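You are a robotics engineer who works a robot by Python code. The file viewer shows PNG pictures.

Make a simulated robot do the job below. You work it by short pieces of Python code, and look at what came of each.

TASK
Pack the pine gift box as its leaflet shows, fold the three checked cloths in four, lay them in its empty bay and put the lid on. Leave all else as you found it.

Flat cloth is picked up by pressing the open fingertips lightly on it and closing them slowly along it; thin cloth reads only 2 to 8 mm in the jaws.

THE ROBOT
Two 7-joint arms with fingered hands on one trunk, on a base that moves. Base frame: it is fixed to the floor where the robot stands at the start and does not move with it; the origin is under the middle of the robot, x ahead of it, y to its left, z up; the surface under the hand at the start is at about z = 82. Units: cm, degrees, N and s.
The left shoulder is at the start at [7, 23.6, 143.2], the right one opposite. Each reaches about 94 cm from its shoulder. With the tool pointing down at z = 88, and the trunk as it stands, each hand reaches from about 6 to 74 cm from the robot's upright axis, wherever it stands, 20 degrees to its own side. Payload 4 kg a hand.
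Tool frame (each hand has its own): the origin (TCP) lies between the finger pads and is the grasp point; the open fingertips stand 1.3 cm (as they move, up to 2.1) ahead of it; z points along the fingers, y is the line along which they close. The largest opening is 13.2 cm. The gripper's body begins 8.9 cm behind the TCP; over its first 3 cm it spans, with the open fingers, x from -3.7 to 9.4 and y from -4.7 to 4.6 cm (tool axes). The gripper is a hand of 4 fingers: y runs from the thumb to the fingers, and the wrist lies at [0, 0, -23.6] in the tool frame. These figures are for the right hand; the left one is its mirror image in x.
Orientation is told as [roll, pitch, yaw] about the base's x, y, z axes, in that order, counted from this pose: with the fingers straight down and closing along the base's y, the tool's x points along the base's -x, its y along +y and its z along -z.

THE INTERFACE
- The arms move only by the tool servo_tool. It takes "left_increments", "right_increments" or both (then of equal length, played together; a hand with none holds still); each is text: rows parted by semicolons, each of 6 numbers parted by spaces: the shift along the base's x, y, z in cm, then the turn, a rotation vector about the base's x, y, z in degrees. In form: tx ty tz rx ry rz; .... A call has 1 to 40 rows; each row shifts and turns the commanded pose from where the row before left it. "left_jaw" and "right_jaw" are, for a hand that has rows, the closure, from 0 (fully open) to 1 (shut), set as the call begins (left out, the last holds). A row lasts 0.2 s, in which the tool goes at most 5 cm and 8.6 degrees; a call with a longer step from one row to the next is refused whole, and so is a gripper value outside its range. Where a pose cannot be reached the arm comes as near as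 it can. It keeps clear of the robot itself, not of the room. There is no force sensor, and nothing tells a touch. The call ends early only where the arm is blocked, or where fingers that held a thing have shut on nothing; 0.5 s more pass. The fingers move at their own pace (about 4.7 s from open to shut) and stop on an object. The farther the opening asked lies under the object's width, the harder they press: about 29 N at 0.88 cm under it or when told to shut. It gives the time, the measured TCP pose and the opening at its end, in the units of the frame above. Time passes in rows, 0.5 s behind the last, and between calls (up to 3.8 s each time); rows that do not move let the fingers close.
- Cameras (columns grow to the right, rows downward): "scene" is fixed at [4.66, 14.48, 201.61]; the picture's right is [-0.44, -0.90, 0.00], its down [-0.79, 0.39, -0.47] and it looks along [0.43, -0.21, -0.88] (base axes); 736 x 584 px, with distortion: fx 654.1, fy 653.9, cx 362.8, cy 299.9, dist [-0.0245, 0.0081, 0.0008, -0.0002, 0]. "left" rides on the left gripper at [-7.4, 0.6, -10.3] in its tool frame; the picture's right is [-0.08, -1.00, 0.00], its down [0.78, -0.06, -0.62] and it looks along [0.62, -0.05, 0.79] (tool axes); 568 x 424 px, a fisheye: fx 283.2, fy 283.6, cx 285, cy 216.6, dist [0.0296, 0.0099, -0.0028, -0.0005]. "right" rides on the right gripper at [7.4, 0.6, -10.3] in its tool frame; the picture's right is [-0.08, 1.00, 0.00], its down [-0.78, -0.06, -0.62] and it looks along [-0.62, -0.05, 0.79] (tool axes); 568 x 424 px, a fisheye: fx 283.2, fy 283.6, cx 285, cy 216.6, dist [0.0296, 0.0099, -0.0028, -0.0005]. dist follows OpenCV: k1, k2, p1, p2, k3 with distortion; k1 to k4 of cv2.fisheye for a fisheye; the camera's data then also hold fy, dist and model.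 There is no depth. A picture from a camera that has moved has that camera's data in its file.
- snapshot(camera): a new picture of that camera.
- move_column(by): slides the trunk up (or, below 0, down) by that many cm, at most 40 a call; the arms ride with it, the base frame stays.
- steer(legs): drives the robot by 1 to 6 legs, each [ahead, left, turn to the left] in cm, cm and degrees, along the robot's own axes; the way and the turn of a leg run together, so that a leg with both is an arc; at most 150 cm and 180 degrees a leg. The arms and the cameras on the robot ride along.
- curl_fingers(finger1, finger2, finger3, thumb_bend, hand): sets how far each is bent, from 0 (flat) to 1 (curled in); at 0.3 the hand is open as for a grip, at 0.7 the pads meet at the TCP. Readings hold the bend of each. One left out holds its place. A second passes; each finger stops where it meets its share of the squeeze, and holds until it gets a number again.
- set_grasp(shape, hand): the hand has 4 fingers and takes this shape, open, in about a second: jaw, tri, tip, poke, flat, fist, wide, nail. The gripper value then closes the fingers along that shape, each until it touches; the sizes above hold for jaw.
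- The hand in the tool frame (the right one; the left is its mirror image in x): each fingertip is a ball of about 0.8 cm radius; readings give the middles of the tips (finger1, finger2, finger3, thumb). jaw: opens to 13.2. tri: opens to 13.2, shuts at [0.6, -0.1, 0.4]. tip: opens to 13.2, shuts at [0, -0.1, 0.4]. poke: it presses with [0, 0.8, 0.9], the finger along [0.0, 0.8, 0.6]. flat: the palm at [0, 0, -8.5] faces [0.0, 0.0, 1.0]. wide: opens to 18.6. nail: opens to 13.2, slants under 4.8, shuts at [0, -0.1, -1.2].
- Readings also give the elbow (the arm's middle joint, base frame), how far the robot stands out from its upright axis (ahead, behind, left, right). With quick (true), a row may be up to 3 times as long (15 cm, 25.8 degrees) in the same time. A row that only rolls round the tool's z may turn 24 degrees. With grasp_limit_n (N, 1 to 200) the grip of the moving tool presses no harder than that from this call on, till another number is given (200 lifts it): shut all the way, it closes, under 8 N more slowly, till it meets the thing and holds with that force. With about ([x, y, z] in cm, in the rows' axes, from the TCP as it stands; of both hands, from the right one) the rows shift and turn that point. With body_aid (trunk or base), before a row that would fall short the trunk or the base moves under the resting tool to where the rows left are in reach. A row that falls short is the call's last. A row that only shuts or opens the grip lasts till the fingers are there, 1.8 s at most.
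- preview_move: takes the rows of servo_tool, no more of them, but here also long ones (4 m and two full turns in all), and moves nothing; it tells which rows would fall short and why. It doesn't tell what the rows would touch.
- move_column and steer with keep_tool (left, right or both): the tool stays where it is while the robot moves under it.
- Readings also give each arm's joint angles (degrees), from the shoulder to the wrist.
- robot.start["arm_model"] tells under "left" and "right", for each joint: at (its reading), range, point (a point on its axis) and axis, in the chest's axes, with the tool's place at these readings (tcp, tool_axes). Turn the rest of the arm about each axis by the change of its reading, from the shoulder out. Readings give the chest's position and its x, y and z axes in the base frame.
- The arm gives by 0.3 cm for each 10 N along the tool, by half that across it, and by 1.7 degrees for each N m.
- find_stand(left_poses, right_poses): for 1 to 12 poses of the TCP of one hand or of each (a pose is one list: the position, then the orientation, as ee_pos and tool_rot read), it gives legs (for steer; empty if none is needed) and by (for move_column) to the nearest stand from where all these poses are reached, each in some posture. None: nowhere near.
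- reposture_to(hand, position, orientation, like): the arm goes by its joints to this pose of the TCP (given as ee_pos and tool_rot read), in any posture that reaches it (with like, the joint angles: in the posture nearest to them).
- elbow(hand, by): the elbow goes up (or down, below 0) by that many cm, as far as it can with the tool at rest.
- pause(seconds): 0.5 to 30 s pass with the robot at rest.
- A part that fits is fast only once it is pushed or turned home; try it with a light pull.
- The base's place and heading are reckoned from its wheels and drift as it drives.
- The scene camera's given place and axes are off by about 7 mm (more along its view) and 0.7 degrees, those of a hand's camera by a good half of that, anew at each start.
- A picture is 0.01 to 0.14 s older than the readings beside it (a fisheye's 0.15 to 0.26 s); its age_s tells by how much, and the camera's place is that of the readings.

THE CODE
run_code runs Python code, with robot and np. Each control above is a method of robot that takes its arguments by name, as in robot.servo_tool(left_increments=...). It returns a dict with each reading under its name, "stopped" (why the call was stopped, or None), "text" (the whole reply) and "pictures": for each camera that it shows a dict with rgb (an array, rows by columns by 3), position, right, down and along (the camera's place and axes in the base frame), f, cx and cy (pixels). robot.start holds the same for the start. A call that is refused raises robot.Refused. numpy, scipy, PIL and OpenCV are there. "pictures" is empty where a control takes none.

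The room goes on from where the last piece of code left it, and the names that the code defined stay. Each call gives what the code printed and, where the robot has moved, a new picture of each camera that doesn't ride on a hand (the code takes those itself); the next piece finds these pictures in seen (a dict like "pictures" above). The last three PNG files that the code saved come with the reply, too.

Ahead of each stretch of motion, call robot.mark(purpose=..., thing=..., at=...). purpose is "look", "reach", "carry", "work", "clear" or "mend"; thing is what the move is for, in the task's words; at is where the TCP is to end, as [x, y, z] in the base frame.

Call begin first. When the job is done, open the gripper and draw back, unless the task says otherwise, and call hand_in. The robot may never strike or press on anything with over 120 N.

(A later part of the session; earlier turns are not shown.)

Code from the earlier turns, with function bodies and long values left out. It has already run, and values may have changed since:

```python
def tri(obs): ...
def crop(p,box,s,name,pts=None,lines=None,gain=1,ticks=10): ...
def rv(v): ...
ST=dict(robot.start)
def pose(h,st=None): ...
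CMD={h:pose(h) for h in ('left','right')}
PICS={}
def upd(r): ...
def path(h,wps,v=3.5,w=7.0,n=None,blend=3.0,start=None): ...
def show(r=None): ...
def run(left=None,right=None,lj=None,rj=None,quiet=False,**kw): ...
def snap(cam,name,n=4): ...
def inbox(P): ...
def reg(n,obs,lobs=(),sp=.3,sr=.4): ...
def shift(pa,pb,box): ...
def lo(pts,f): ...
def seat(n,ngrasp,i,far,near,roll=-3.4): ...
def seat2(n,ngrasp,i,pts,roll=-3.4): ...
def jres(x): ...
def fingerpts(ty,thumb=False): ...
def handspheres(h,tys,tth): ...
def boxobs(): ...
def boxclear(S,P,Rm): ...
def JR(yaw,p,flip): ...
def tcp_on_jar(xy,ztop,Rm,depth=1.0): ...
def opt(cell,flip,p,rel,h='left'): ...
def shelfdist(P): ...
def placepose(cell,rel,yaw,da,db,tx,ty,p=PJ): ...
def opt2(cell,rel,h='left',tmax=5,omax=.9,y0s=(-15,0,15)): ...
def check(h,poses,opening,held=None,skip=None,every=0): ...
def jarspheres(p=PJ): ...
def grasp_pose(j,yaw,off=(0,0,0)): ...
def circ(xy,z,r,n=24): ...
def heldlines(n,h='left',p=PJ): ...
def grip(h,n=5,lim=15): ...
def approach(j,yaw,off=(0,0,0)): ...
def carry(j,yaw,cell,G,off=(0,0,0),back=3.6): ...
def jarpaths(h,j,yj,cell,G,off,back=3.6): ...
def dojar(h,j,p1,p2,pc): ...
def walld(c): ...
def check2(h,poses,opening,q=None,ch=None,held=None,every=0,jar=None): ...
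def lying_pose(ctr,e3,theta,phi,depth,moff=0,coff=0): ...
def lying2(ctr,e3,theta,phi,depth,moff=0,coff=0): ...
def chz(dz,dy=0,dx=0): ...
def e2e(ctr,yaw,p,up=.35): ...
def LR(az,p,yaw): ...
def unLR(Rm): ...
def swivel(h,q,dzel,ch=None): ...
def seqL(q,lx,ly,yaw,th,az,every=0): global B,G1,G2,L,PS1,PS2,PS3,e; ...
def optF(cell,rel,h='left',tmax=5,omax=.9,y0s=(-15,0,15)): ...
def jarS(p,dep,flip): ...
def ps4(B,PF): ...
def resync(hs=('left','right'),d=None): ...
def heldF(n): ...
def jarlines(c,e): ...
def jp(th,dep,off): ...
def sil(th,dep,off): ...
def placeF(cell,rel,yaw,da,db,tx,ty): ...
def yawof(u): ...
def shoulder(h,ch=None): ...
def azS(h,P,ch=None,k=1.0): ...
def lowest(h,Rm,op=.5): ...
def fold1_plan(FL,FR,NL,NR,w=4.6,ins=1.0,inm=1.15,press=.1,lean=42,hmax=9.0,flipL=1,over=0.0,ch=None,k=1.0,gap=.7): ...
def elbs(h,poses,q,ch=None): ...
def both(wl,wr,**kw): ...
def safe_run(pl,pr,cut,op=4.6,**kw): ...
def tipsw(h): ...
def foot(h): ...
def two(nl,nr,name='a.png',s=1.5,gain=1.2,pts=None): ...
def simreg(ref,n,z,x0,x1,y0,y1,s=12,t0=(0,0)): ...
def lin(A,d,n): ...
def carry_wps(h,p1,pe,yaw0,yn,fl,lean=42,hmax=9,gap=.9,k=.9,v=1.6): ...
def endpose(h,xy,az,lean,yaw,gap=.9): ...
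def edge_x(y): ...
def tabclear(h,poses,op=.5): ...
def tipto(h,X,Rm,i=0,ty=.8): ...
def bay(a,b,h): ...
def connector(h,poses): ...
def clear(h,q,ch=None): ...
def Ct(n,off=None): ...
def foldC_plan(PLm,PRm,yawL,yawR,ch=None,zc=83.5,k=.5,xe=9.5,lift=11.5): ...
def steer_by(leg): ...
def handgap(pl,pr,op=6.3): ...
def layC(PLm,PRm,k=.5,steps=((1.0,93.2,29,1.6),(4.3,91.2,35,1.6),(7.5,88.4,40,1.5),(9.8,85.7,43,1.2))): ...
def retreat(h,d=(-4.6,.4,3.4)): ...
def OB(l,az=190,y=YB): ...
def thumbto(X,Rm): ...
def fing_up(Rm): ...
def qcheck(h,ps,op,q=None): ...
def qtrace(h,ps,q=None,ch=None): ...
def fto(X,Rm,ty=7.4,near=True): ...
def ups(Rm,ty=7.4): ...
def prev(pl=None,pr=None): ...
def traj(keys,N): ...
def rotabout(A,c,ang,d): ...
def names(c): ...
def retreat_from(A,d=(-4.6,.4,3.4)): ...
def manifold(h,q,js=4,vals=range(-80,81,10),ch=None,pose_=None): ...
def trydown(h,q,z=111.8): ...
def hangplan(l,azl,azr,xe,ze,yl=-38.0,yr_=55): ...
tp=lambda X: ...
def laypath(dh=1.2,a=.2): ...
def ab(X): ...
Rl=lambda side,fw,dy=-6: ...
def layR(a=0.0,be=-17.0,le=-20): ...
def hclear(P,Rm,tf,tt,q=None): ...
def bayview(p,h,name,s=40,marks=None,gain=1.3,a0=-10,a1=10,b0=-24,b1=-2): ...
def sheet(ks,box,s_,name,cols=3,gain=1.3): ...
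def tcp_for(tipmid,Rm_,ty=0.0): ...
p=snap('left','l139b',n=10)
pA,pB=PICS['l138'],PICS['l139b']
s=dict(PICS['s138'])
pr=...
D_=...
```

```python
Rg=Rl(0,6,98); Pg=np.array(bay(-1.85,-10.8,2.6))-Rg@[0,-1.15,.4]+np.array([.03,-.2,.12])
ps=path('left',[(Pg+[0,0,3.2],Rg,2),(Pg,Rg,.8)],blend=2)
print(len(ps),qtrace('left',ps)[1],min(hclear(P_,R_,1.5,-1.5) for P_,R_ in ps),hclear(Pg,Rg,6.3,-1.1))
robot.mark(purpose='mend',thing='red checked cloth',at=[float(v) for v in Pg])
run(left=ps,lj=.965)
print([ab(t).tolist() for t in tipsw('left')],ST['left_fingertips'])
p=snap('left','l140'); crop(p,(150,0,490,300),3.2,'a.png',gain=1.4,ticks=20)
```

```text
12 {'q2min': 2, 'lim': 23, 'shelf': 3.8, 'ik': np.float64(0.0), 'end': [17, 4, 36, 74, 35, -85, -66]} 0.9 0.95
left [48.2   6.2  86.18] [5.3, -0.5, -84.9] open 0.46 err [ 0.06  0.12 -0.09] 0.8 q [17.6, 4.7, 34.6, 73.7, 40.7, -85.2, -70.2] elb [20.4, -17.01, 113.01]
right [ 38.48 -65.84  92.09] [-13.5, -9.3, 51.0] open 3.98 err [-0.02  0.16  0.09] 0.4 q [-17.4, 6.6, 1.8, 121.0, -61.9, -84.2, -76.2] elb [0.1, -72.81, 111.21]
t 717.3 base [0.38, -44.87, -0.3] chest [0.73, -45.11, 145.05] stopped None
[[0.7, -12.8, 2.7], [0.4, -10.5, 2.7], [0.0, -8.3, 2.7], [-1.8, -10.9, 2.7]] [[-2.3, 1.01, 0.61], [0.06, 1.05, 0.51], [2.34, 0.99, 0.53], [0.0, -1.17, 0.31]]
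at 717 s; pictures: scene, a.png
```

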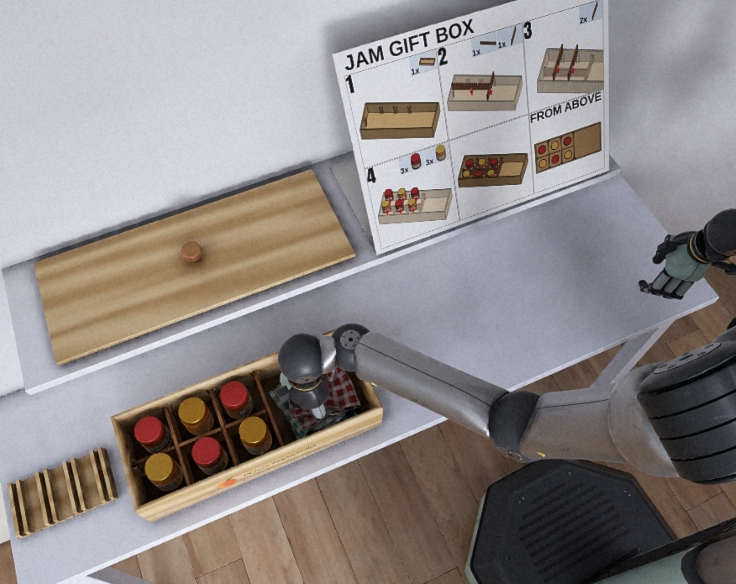

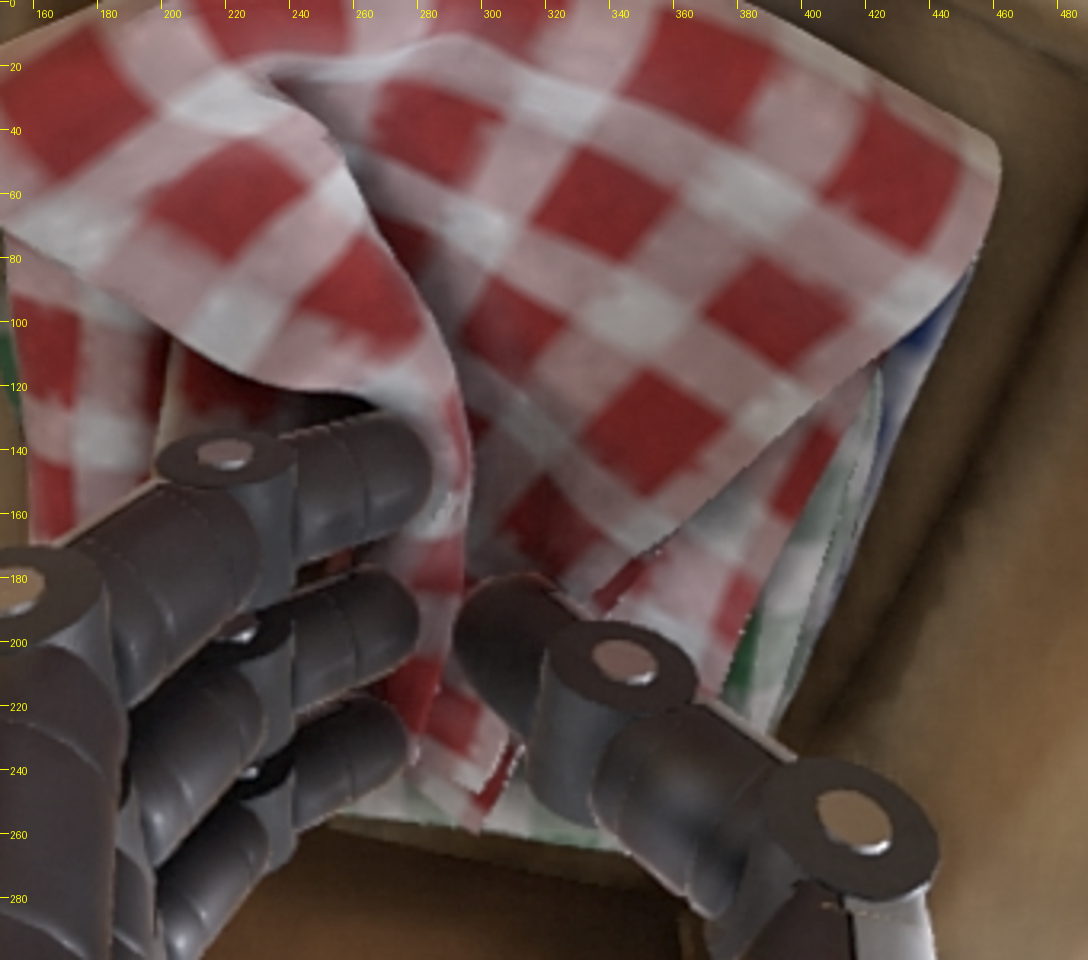

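```python
P0_,R0_=CMD['left']
run(left=[(P0_+[0,0,-.2],R0_)],quiet=True)
r=upd(robot.curl_fingers(finger1=.42,finger2=.42,finger3=.42,hand='left')); print(ST['left_bend'])
r=upd(robot.pause(seconds=.5)); print(ST['left_bend'])
print([ab(t).tolist() for t in tipsw('left')],ST['left_fingertips']); show()
p=snap('left','l141'); crop(p,(100,0,490,300),2.8,'a.png',gain=1.4,ticks=20)
```

```text
[0.53, 0.53, 0.52, 0.68]
[0.45, 0.45, 0.44, 0.68]
[[4.4, -12.2, 2.7], [4.1, -9.9, 2.8], [3.9, -7.6, 2.8], [-1.9, -10.8, 2.5]] [[-2.28, 4.81, 0.66], [0.01, 4.84, 0.57], [2.35, 5.0, 0.57], [0.0, -1.17, 0.31]]
left [48.14  6.26 85.93] [5.3, -0.4, -84.9] open 4.95 err [ 0.    0.18 -0.14] 0.8 q [17.8, 4.6, 35.1, 73.3, 40.4, -84.7, -70.2] elb [20.5, -17.08, 113.0]
right [ 38.49 -65.84  92.1 ] [-13.5, -9.3, 51.0] open 3.98 err [-0.01  0.16  0.1 ] 0.4 q [-17.4, 6.6, 1.8, 121.0, -61.9, -84.2, -76.2] elb [0.1, -72.81, 111.21]
t 719.9 base [0.38, -44.87, -0.3] chest [0.73, -45.11, 145.05] stopped None
at 720 s; pictures: scene, a.png
```

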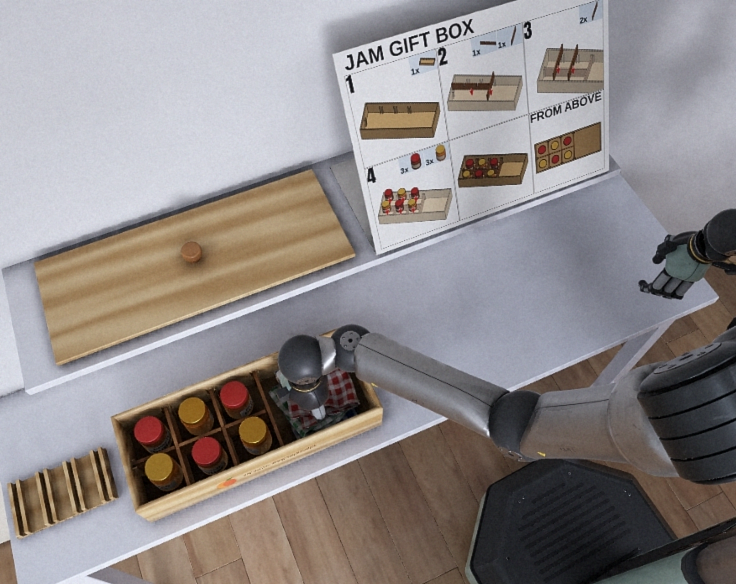

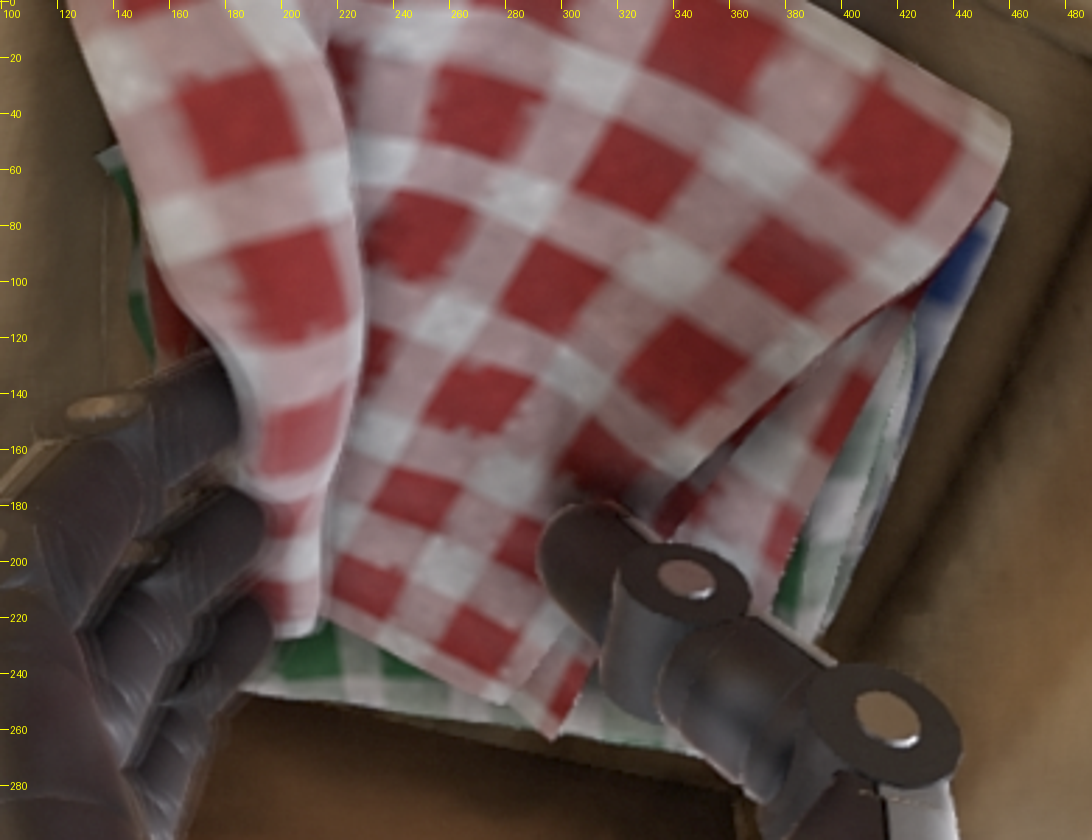

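```python
r=upd(robot.curl_fingers(thumb_bend=.585,hand='left'))
P0_,R0_=CMD['left']; Tf=P0_+R0_@[0,5.3,.5]
Rr_=rv([0,-1.0,0]).T@rv([0,0,-4]) 
Rn=Rr_@R0_; Pn=Tf+Rr_@(P0_-Tf)
print(ab(Pn+Rn@[0,-2.7,.35]),ab(P0_+R0_@[0,-2.7,.35]))
print([ab(t).tolist() for t in tipsw('left')],ST['left_bend'])
p=snap('left','l142'); crop(p,(100,0,490,300),2.8,'a.png',gain=1.4,ticks=20)
```

```text
[ -3.4 -10.7   2.5] [ -3.3 -11.2   2.4]
[[4.9, -12.2, 2.8], [4.6, -9.9, 2.7], [4.3, -7.6, 2.8], [-3.4, -11.1, 2.3]] [0.42, 0.42, 0.42, 0.59]
at 721 s; pictures: scene, a.png
```

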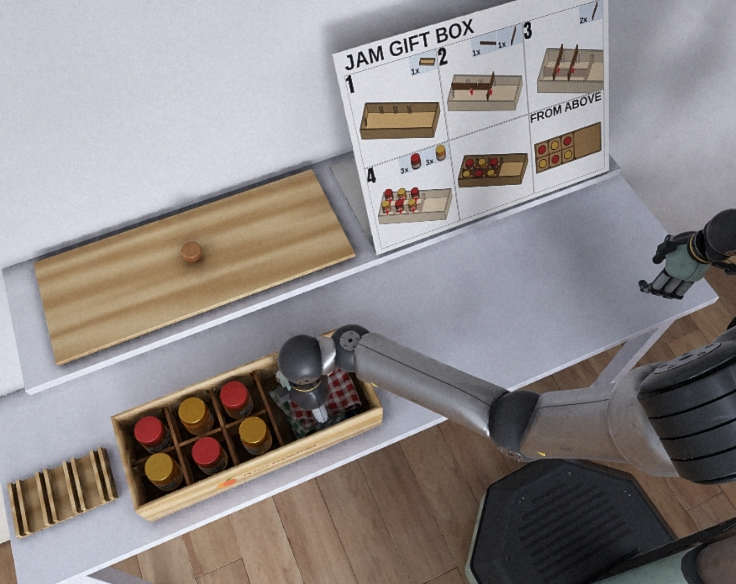

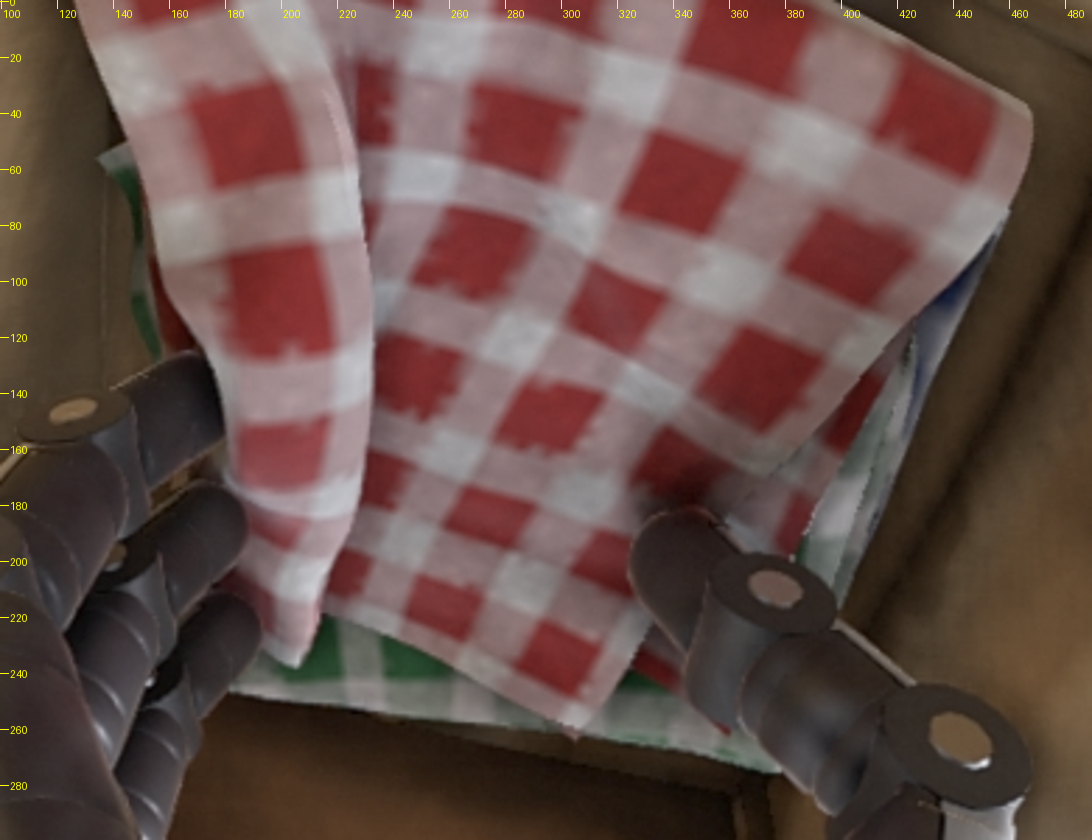

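```python
P0_,R0_=pose('left')
for ty in (5.4,6.3,7.0,7.4): print(ty,hclear(P0_,R0_,ty,-2.7),[ab(P0_+R0_@[x_,ty,.55]).tolist() for x_ in (-2.3,0,2.3)])
S_=handspheres('left',(7.0,)*3,-2.7); print([round(float(boxclear(S_[i*9:(i+1)*9],P0_,R0_)),2) for i in range(4)])
```

```text
5.4 0.8 [[5.0, -12.2, 2.9], [4.6, -9.9, 2.8], [4.3, -7.6, 2.8]]
6.3 0.8 [[5.9, -12.0, 2.9], [5.5, -9.7, 2.9], [5.2, -7.5, 2.9]]
7.0 0.8 [[6.6, -11.9, 3.0], [6.2, -9.6, 3.0], [5.9, -7.4, 3.0]]
7.4 0.46 [[6.9, -11.9, 3.0], [6.6, -9.6, 3.0], [6.3, -7.3, 3.0]]
[0.85, 1.19, 1.53, 0.8]
at 721 s; pictures: none, as the robot has not moved
```

```python
r=upd(robot.curl_fingers(finger1=.325,finger2=.325,finger3=.325,hand='left')); print(ST['left_bend'])
p=snap('left','l143'); crop(p,(100,0,490,300),2.8,'a.png',gain=1.4,ticks=20)
P0_,R0_=CMD['left']
Ra=Rl(0,14,80); Pa=np.array(bay(-1.0,-11.5,12))
ps=path('left',[(P0_+[-.3,0,3],R0_,1.5),(Pa,Ra,2.5)],blend=2)
print(qtrace('left',ps)[1],min(hclear(P_,R_,7,-2.7) for P_,R_ in ps))
robot.mark(purpose='clear',thing='red checked cloth',at=[float(v) for v in Pa])
run(left=ps)
p=snap('left','l144'); s=snap('scene','s144')
bayview(p,2.2,'b.png',s=44)
crop(s,(240,335,380,455),7,'c.png',gain=1.3)
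```

```text
[0.36, 0.36, 0.36, 0.58]
{'q2min': 3, 'lim': 19, 'shelf': 4.4, 'ik': np.float64(0.0), 'end': [12, 3, 36, 94, 35, -96, -83]} 0.64
left [47.79  5.61 94.89] [13.4, 3.2, -102.6] open 8.54 err [-0.03  0.17 -0.14] 0.4 q [11.8, 2.7, 35.6, 95.1, 34.1, -95.9, -82.5] elb [17.09, -18.18, 111.7]
right [ 38.49 -65.86  92.09] [-13.5, -9.3, 51.0] open 3.98 err [-0.01  0.14  0.09] 0.4 q [-17.3, 6.6, 1.8, 121.0, -61.9, -84.2, -76.2] elb [0.1, -72.81, 111.21]
t 724.6 base [0.38, -44.87, -0.3] chest [0.72, -45.12, 145.05] stopped None
at 725 s; pictures: scene, a.png, b.png, c.png
```

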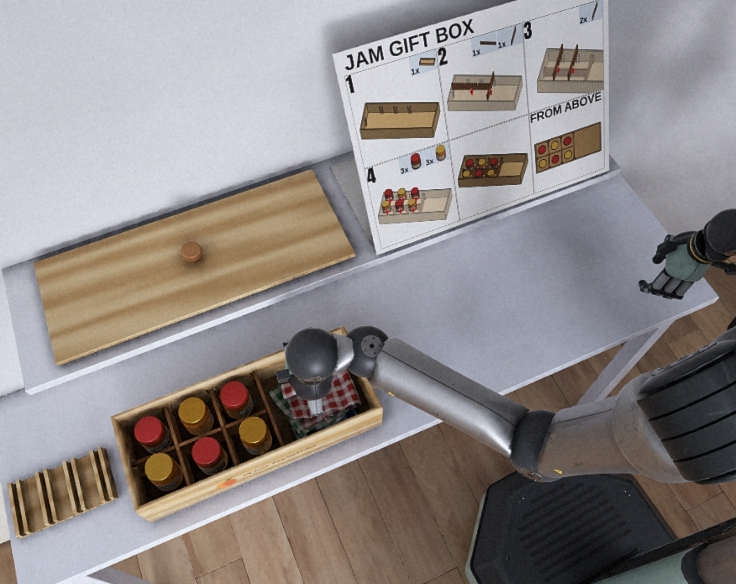

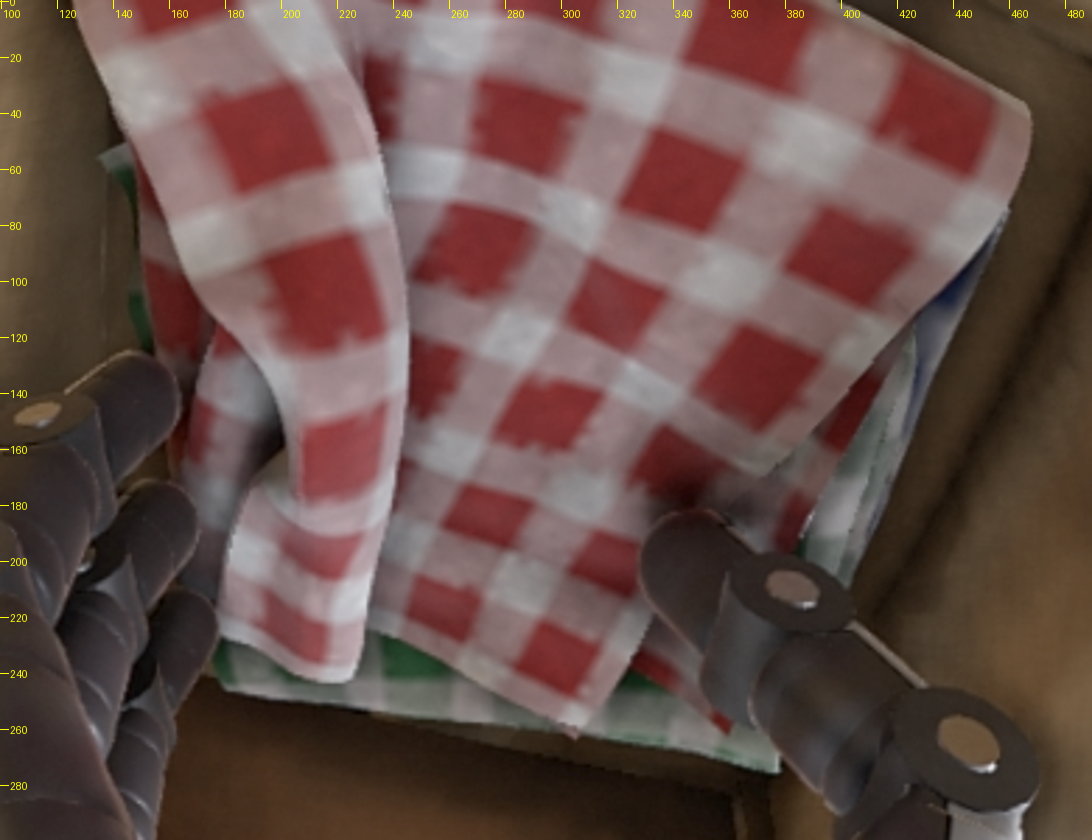

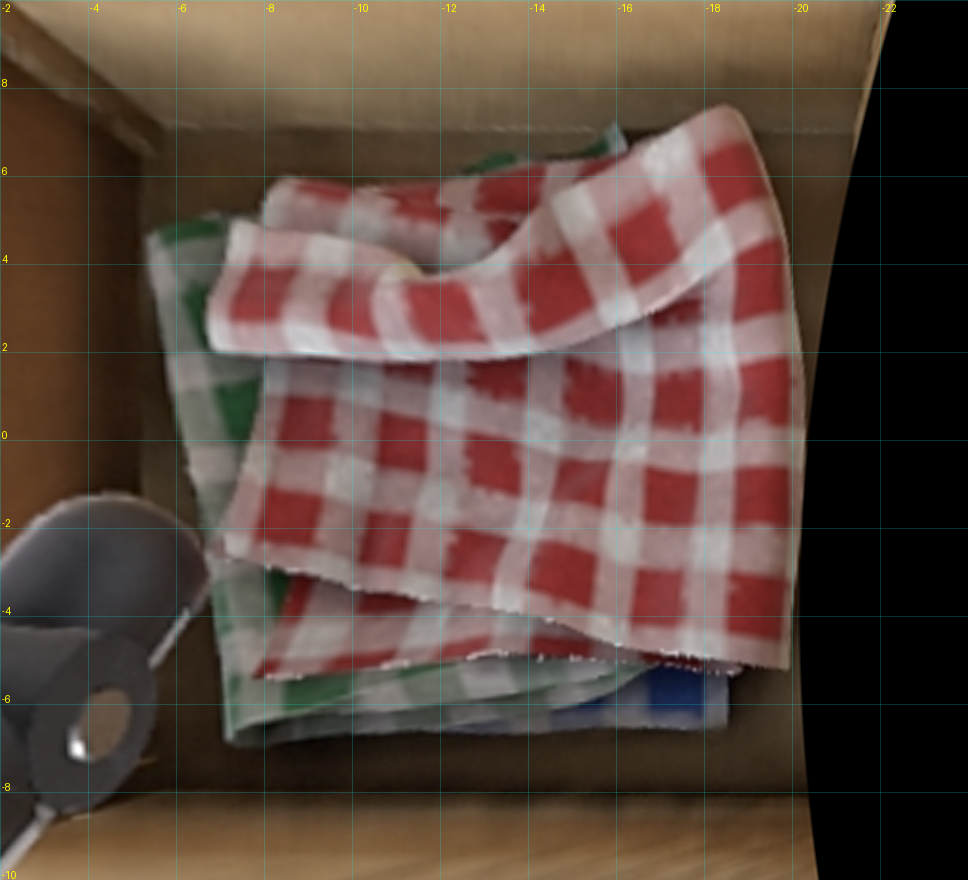

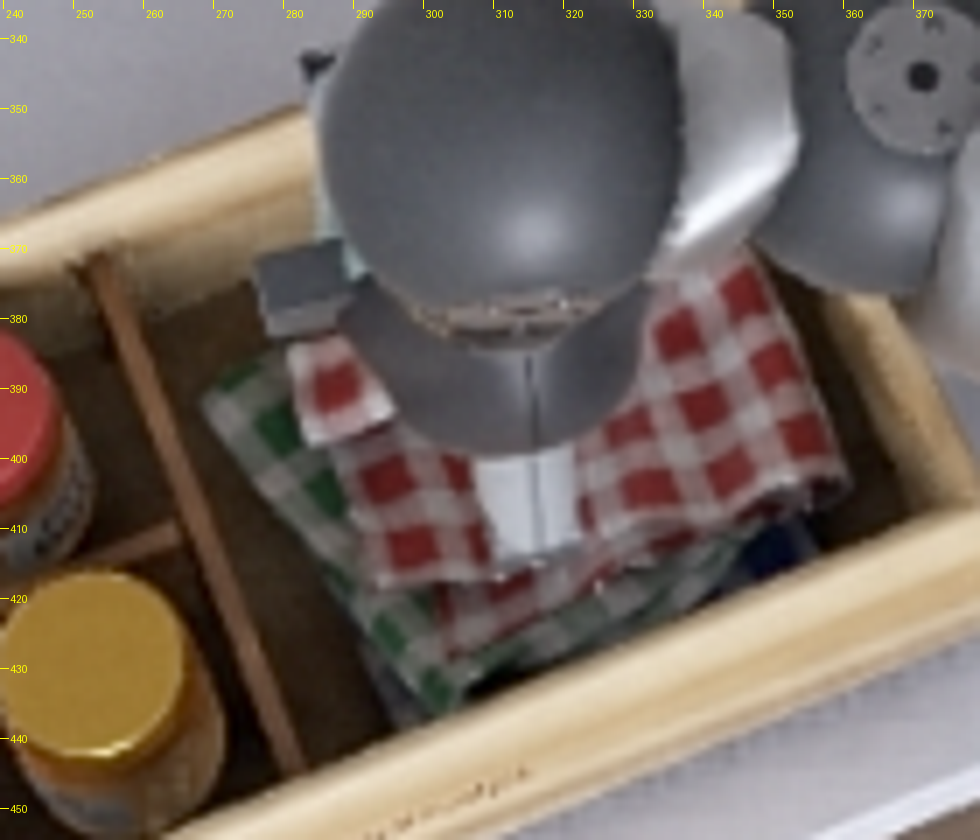

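```python
Rg=Rl(0,7,90); Pg=np.array(bay(-1.2,-10.2,2.45))-Rg@[0,-1.15,.35]+np.array([.0,-.17,.13])
ps=path('left',[(Pg+[-.6,0,3.2],Rg,1.0),(Pg,Rg,.8)],blend=2)
print(len(ps),qtrace('left',ps)[1],min(hclear(P_,R_,2.5,-2.5) for P_,R_ in ps),hclear(Pg,Rg,6.3,-2.7))
robot.mark(purpose='work',thing='red checked cloth',at=[float(v) for v in Pg])
run(left=ps,lj=.965)
print([ab(t).tolist() for t in tipsw('left')],ST['left_fingertips'])
p=snap('left','l145'); crop(p,(100,0,490,300),2.8,'a.png',gain=1.4,ticks=20)
```

```text
12 {'q2min': 3, 'lim': 20, 'shelf': 4.3, 'ik': np.float64(0.0), 'end': [19, 4, 38, 73, 35, -83, -75]} 1.03 1.18
left [48.78  6.64 86.03] [6.6, 0.3, -93.1] open 2.51 err [-0.01  0.13 -0.07] 0.4 q [17.8, 4.3, 36.9, 73.7, 34.0, -84.2, -73.9] elb [20.4, -17.2, 113.0]
right [ 38.48 -65.85  92.1 ] [-13.5, -9.3, 51.0] open 3.98 err [-0.02  0.15  0.1 ] 0.4 q [-17.4, 6.6, 1.8, 121.0, -61.9, -84.2, -76.2] elb [0.1, -72.81, 111.21]
t 727.5 base [0.38, -44.87, -0.3] chest [0.73, -45.1, 145.05] stopped None
[[1.0, -12.5, 2.6], [0.9, -10.2, 2.6], [0.9, -7.9, 2.6], [-3.2, -10.3, 2.2]] [[-2.27, 1.03, 0.5], [0.07, 0.93, 0.48], [2.3, 0.99, 0.5], [-0.02, -3.21, 0.45]]
at 728 s; pictures: scene, a.png
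```

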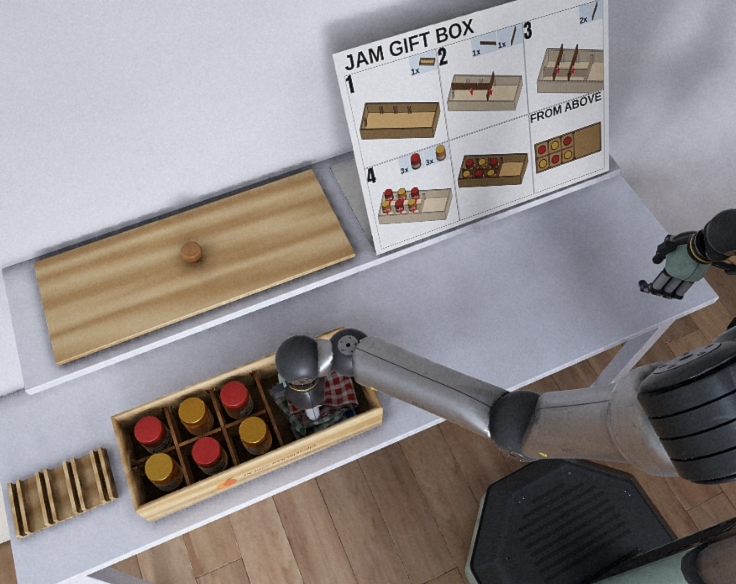

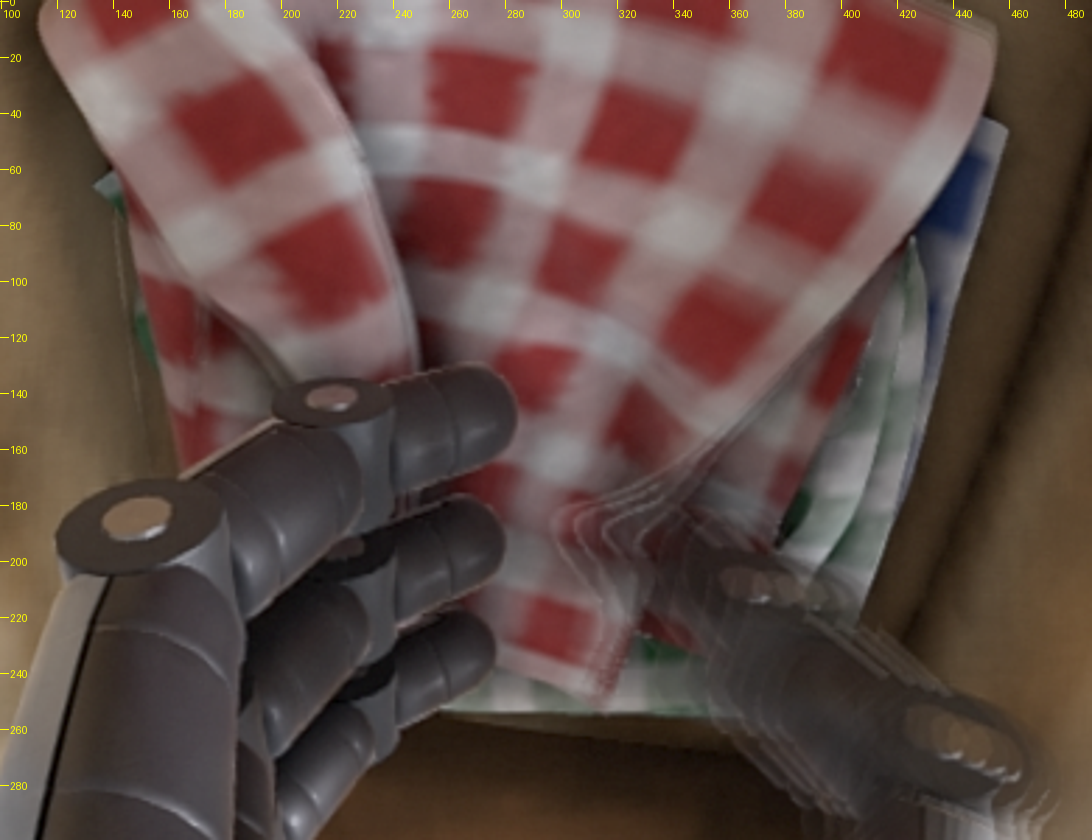

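```python
p=snap('left','l146'); crop(p,(100,0,490,300),2.8,'a.png',gain=1.4,ticks=20)
r=robot.snapshot(camera='left'); upd(r); print([ab(t).tolist() for t in tipsw('left')],ST['left_fingertips'])
```

```text
[[1.0, -12.5, 2.6], [0.9, -10.2, 2.6], [0.9, -7.9, 2.6], [-3.2, -10.3, 2.2]] [[-2.27, 1.03, 0.5], [0.07, 0.93, 0.48], [2.3, 0.99, 0.5], [-0.02, -3.21, 0.45]]
at 729 s; pictures: a.png
```

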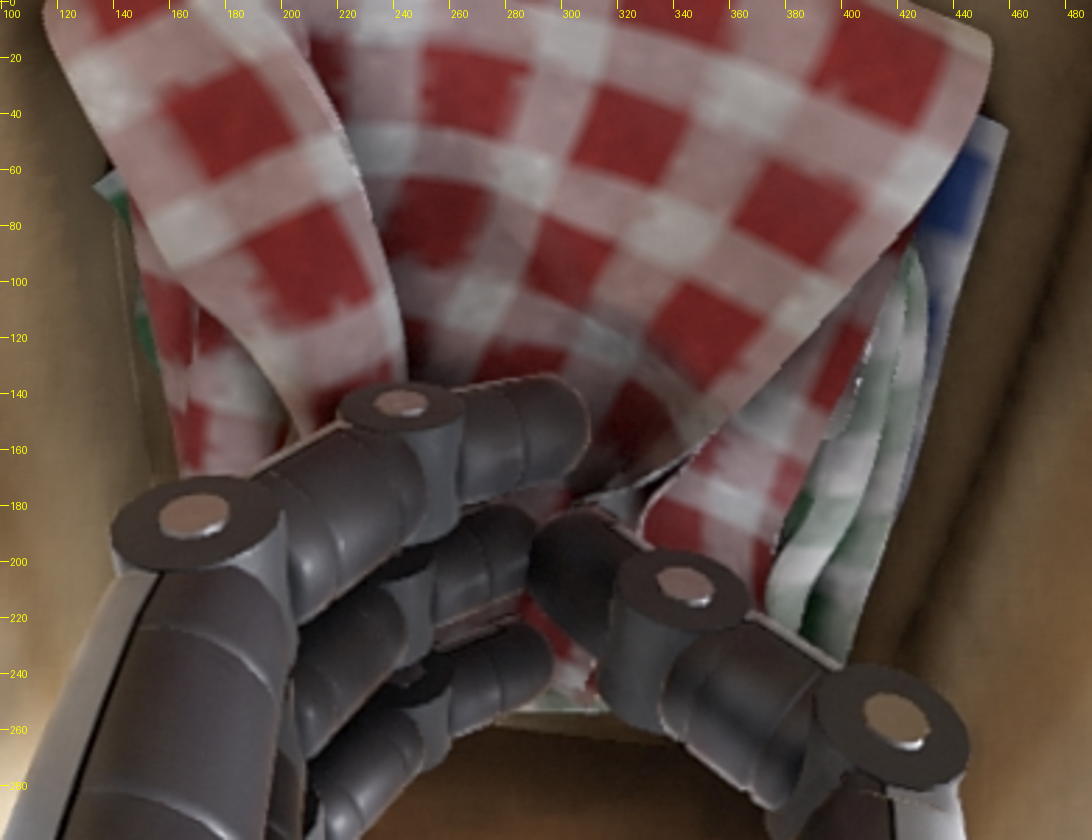

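```python
P0_,R0_=CMD['left']; ea=np.array(bay(1,0,0))-np.array(bay(0,0,0)); eb=np.array(bay(0,1,0))-np.array(bay(0,0,0))
Pn=P0_-2.8*ea+[0,0,-.1]
print(hclear(Pn,R0_,1,-1.1))
robot.mark(purpose='mend',thing='red checked cloth',at=[float(v) for v in Pn])
run(left=path('left',[(Pn,R0_,.6)],blend=2))
print([ab(t).tolist() for t in tipsw('left')],ST['left_fingertips'],ST['left_bend'])
p=snap('left','l147'); crop(p,(100,0,490,300),2.8,'a.png',gain=1.4,ticks=20)
s=snap('scene','s147'); crop(s,(240,335,380,455),7,'c.png',gain=1.3)
```

```text
-1.33
left [46.16  6.75 85.85] [6.5, 0.4, -93.2] open 0.42 err [ 0.16  0.08 -0.15] 0.5 q [14.4, 3.1, 38.5, 78.3, 33.6, -85.6, -75.1] elb [18.5, -17.81, 112.19]
right [ 38.53 -65.85  92.08] [-13.5, -9.3, 50.9] open 3.98 err [0.03 0.15 0.08] 0.4 q [-17.4, 6.6, 1.8, 121.0, -61.9, -84.2, -76.2] elb [0.1, -72.81, 111.21]
t 730.4 base [0.38, -44.87, -0.3] chest [0.8, -45.12, 145.04] stopped None
[[-1.6, -12.6, 2.4], [-1.8, -10.2, 2.4], [-1.7, -8.0, 2.4], [-3.8, -10.3, 2.4]] [[-2.27, 1.03, 0.5], [0.07, 0.93, 0.48], [2.3, 0.99, 0.5], [-0.02, -1.07, 0.32]] [0.69, 0.69, 0.69, 0.69]
at 730 s; pictures: scene, a.png, c.png
```

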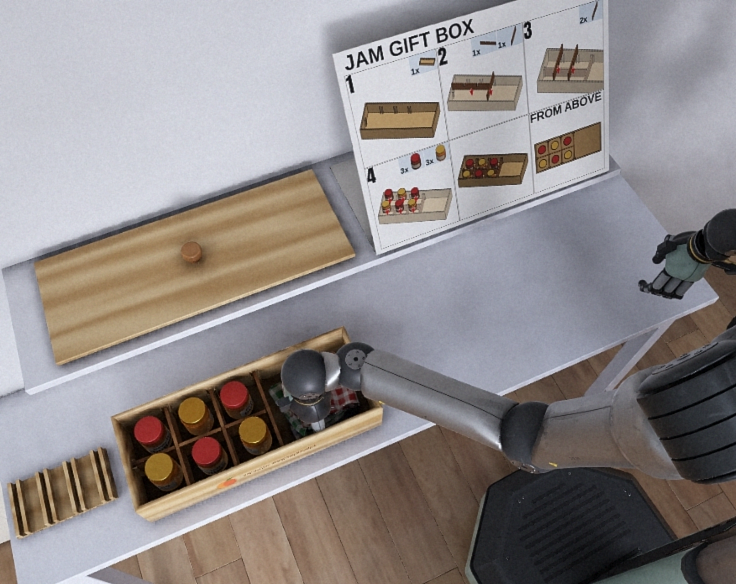

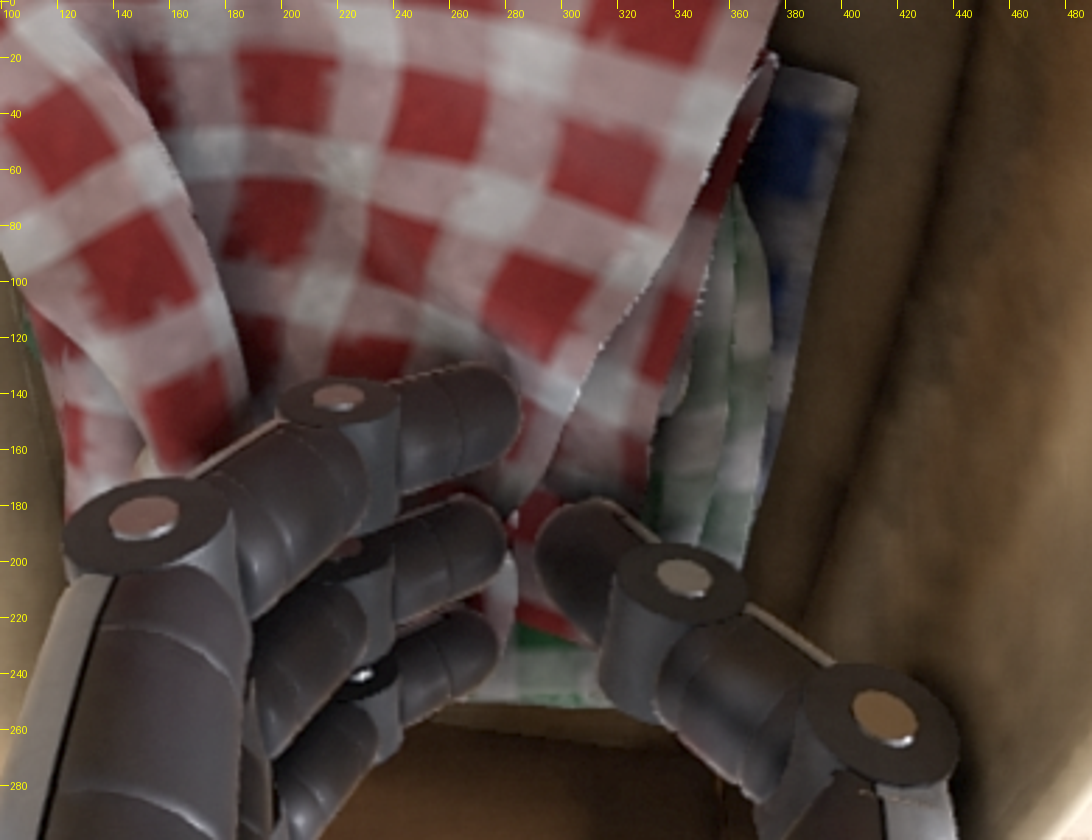

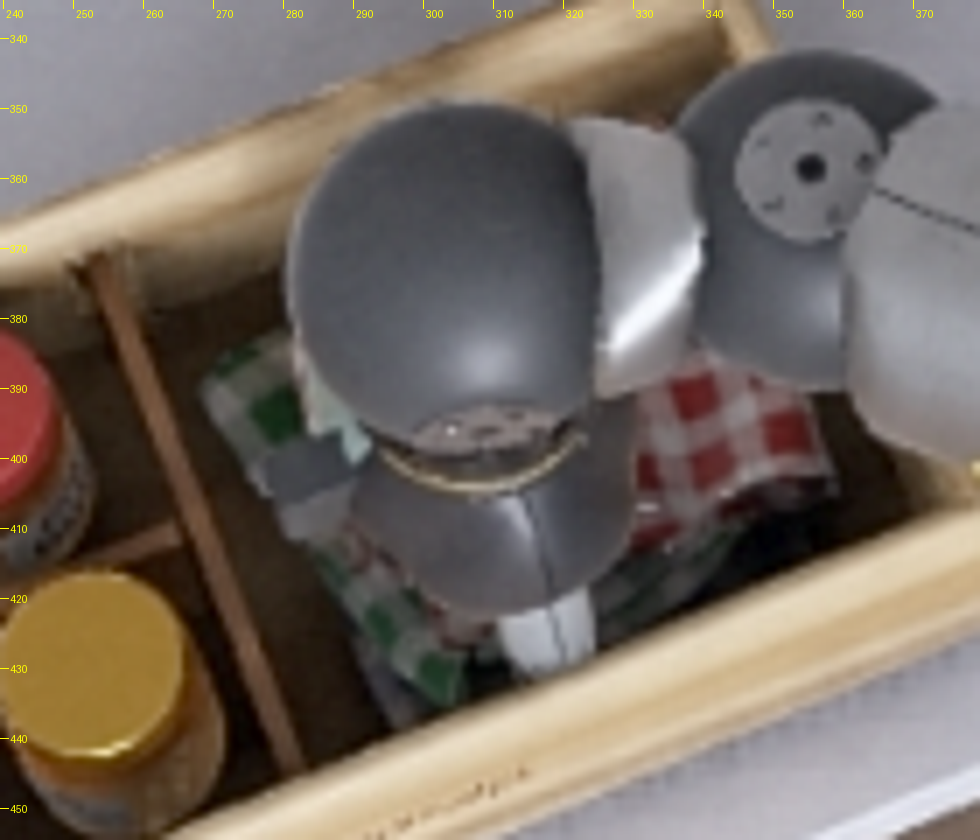

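```python
P0_,R0_=CMD['left']
Pn=P0_+2.6*ea+[0,0,3.0]
ps=path('left',[(P0_+.35*ea+[0,0,.9],R0_,.8),(Pn,R0_,1.2)],blend=1.5)
print([hclear(P_,R_,1,-1.1) for P_,R_ in ps])
robot.mark(purpose='mend',thing='red checked cloth',at=[float(v) for v in Pn])
run(left=ps)
print([ab(t).tolist() for t in tipsw('left')],ST['left_fingertips'],ST['left_bend'])
p=snap('left','l148'); crop(p,(100,0,490,300),2.8,'a.png',gain=1.4,ticks=20)
bayview(p,2.1,'b.png',s=44)
```

```text
[-1.26, -0.98, -0.38, 0.57, 1.44, 1.74]
left [48.52  6.72 88.93] [6.6, 0.3, -93.1] open 0.51 err [-0.07  0.2  -0.07] 0.4 q [15.8, 6.0, 33.5, 79.0, 35.1, -89.8, -72.2] elb [19.3, -16.31, 112.71]
right [ 38.48 -65.84  92.1 ] [-13.5, -9.3, 51.0] open 3.98 err [-0.02  0.16  0.1 ] 0.4 q [-17.4, 6.6, 1.8, 121.0, -61.9, -84.2, -76.2] elb [0.1, -72.81, 111.21]
t 732.1 base [0.38, -44.87, -0.3] chest [0.71, -45.09, 145.03] stopped None
[[0.7, -12.4, 5.5], [0.6, -10.1, 5.5], [0.7, -7.9, 5.5], [-1.6, -10.2, 5.5]] [[-2.27, 1.03, 0.5], [0.07, 0.93, 0.48], [2.3, 0.99, 0.5], [-0.06, -1.26, 0.28]] [0.69, 0.69, 0.69, 0.68]
at 732 s; pictures: scene, a.png, b.png
```

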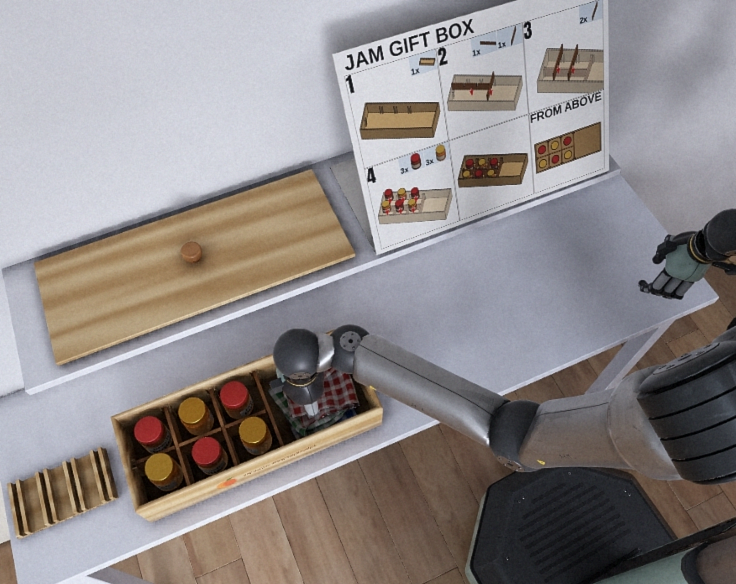

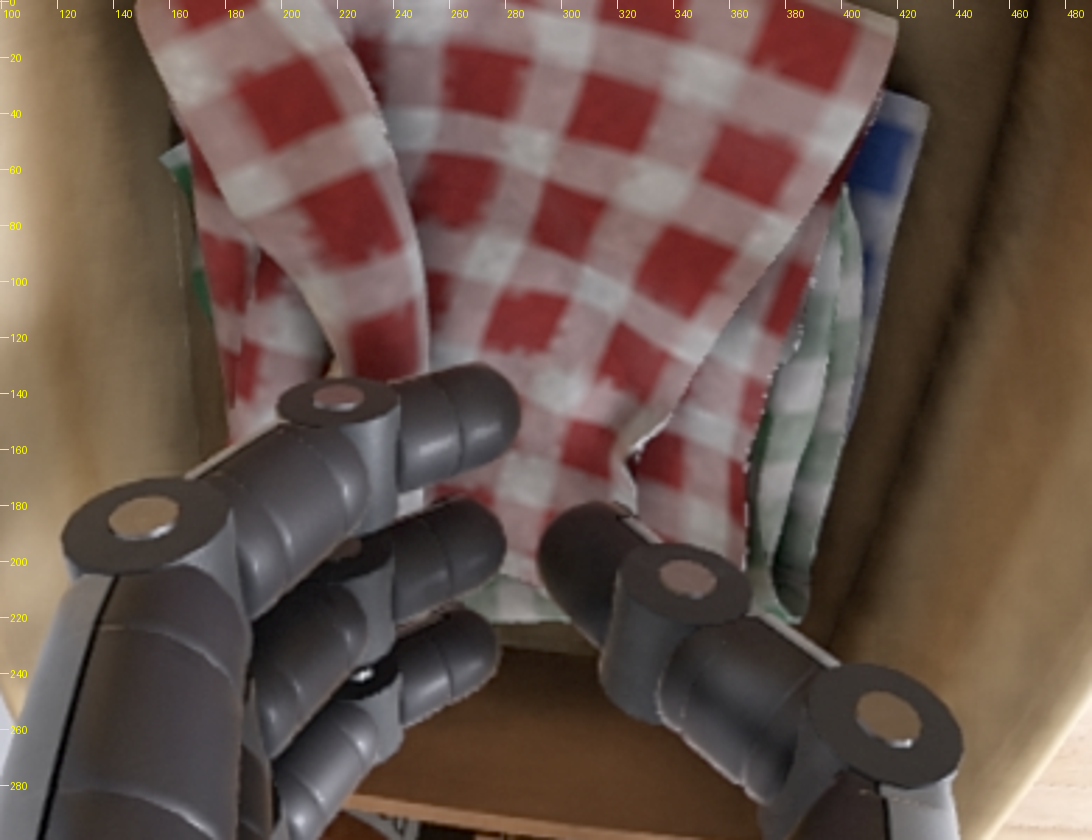

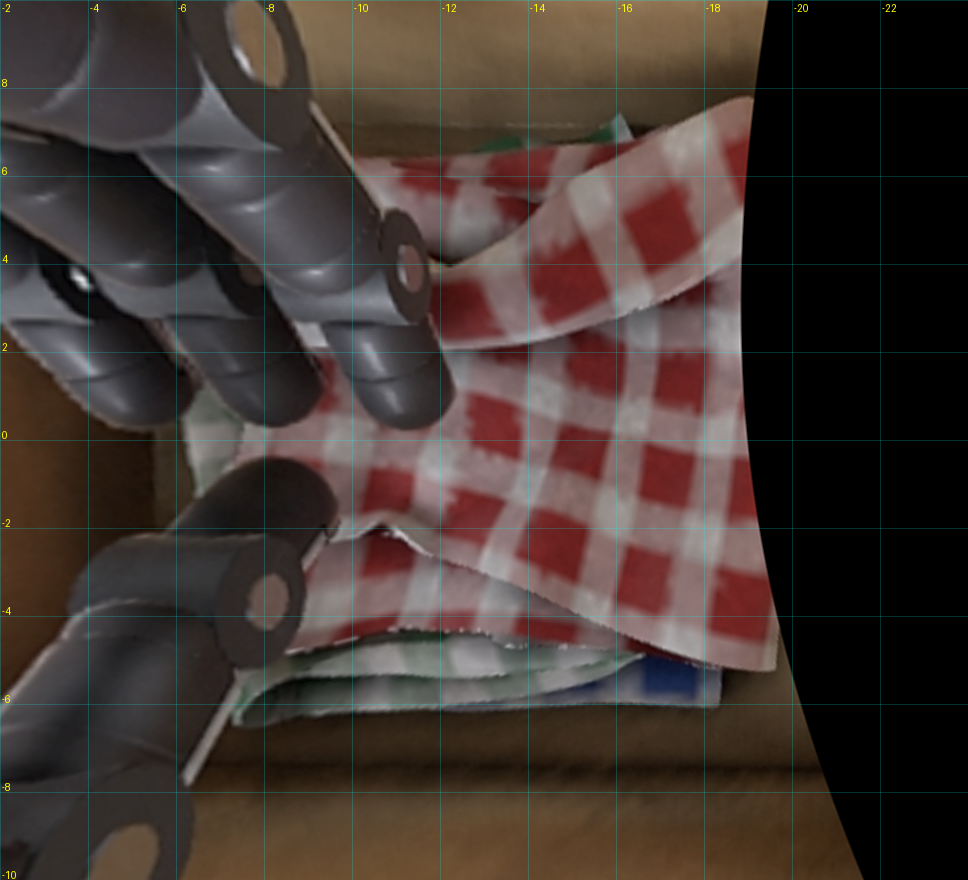

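```python
Rg=Rl(0,6,90); Pg=np.array(bay(-.95,-10.2,2.55))-Rg@[0,-1.2,.3]+np.array([.0,-.17,.1])
ps=path('left',[(Pg,Rg,.9)],blend=2)
print(len(ps),qtrace('left',ps)[1],min(hclear(P_,R_,1,-1.2) for P_,R_ in ps),hclear(Pg,Rg,6.0,-3.3))
assert hclear(Pg,Rg,6.0,-3.3)>.3
robot.mark(purpose='work',thing='red checked cloth',at=[float(v) for v in Pg])
run(left=ps,quiet=True)
print([ab(t).tolist() for t in tipsw('left')])
r=upd(robot.curl_fingers(finger1=.42,finger2=.42,finger3=.42,thumb_bend=.56,hand='left')); print(ST['left_bend'])
r=upd(robot.pause(seconds=.8)); print(ST['left_bend'])
print([ab(t).tolist() for t in tipsw('left')]); show()
p=snap('left','l149'); crop(p,(100,0,490,300),2.8,'a.png',gain=1.4,ticks=20)
```

```text
6 {'q2min': 5, 'lim': 26, 'shelf': 3.9, 'ik': np.float64(0.0), 'end': [19, 5, 36, 72, 33, -84, -72]} 1.55 1.17
[[1.3, -12.4, 2.6], [1.2, -10.1, 2.6], [1.3, -7.9, 2.6], [-1.0, -10.2, 2.6]]
[0.53, 0.53, 0.53, 0.56]
[0.43, 0.43, 0.43, 0.56]
[[5.6, -12.6, 2.9], [5.4, -10.2, 3.0], [5.5, -7.9, 3.0], [-2.9, -10.3, 2.3]]
left [49.13  6.65 86.01] [5.6, 0.6, -93.2] open 7.33 err [ 0.03  0.15 -0.1 ] 0.5 q [18.8, 5.2, 35.2, 71.7, 37.3, -84.0, -75.7] elb [20.98, -16.71, 113.3]
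right [ 38.49 -65.84  92.09] [-13.5, -9.3, 51.0] open 3.98 err [-0.01  0.16  0.09] 0.4 q [-17.4, 6.6, 1.8, 121.0, -61.9, -84.1, -76.2] elb [0.11, -72.82, 111.2]
t 735.8 base [0.38, -44.87, -0.3] chest [0.73, -45.1, 145.04] stopped None
at 736 s; pictures: scene, a.png
```

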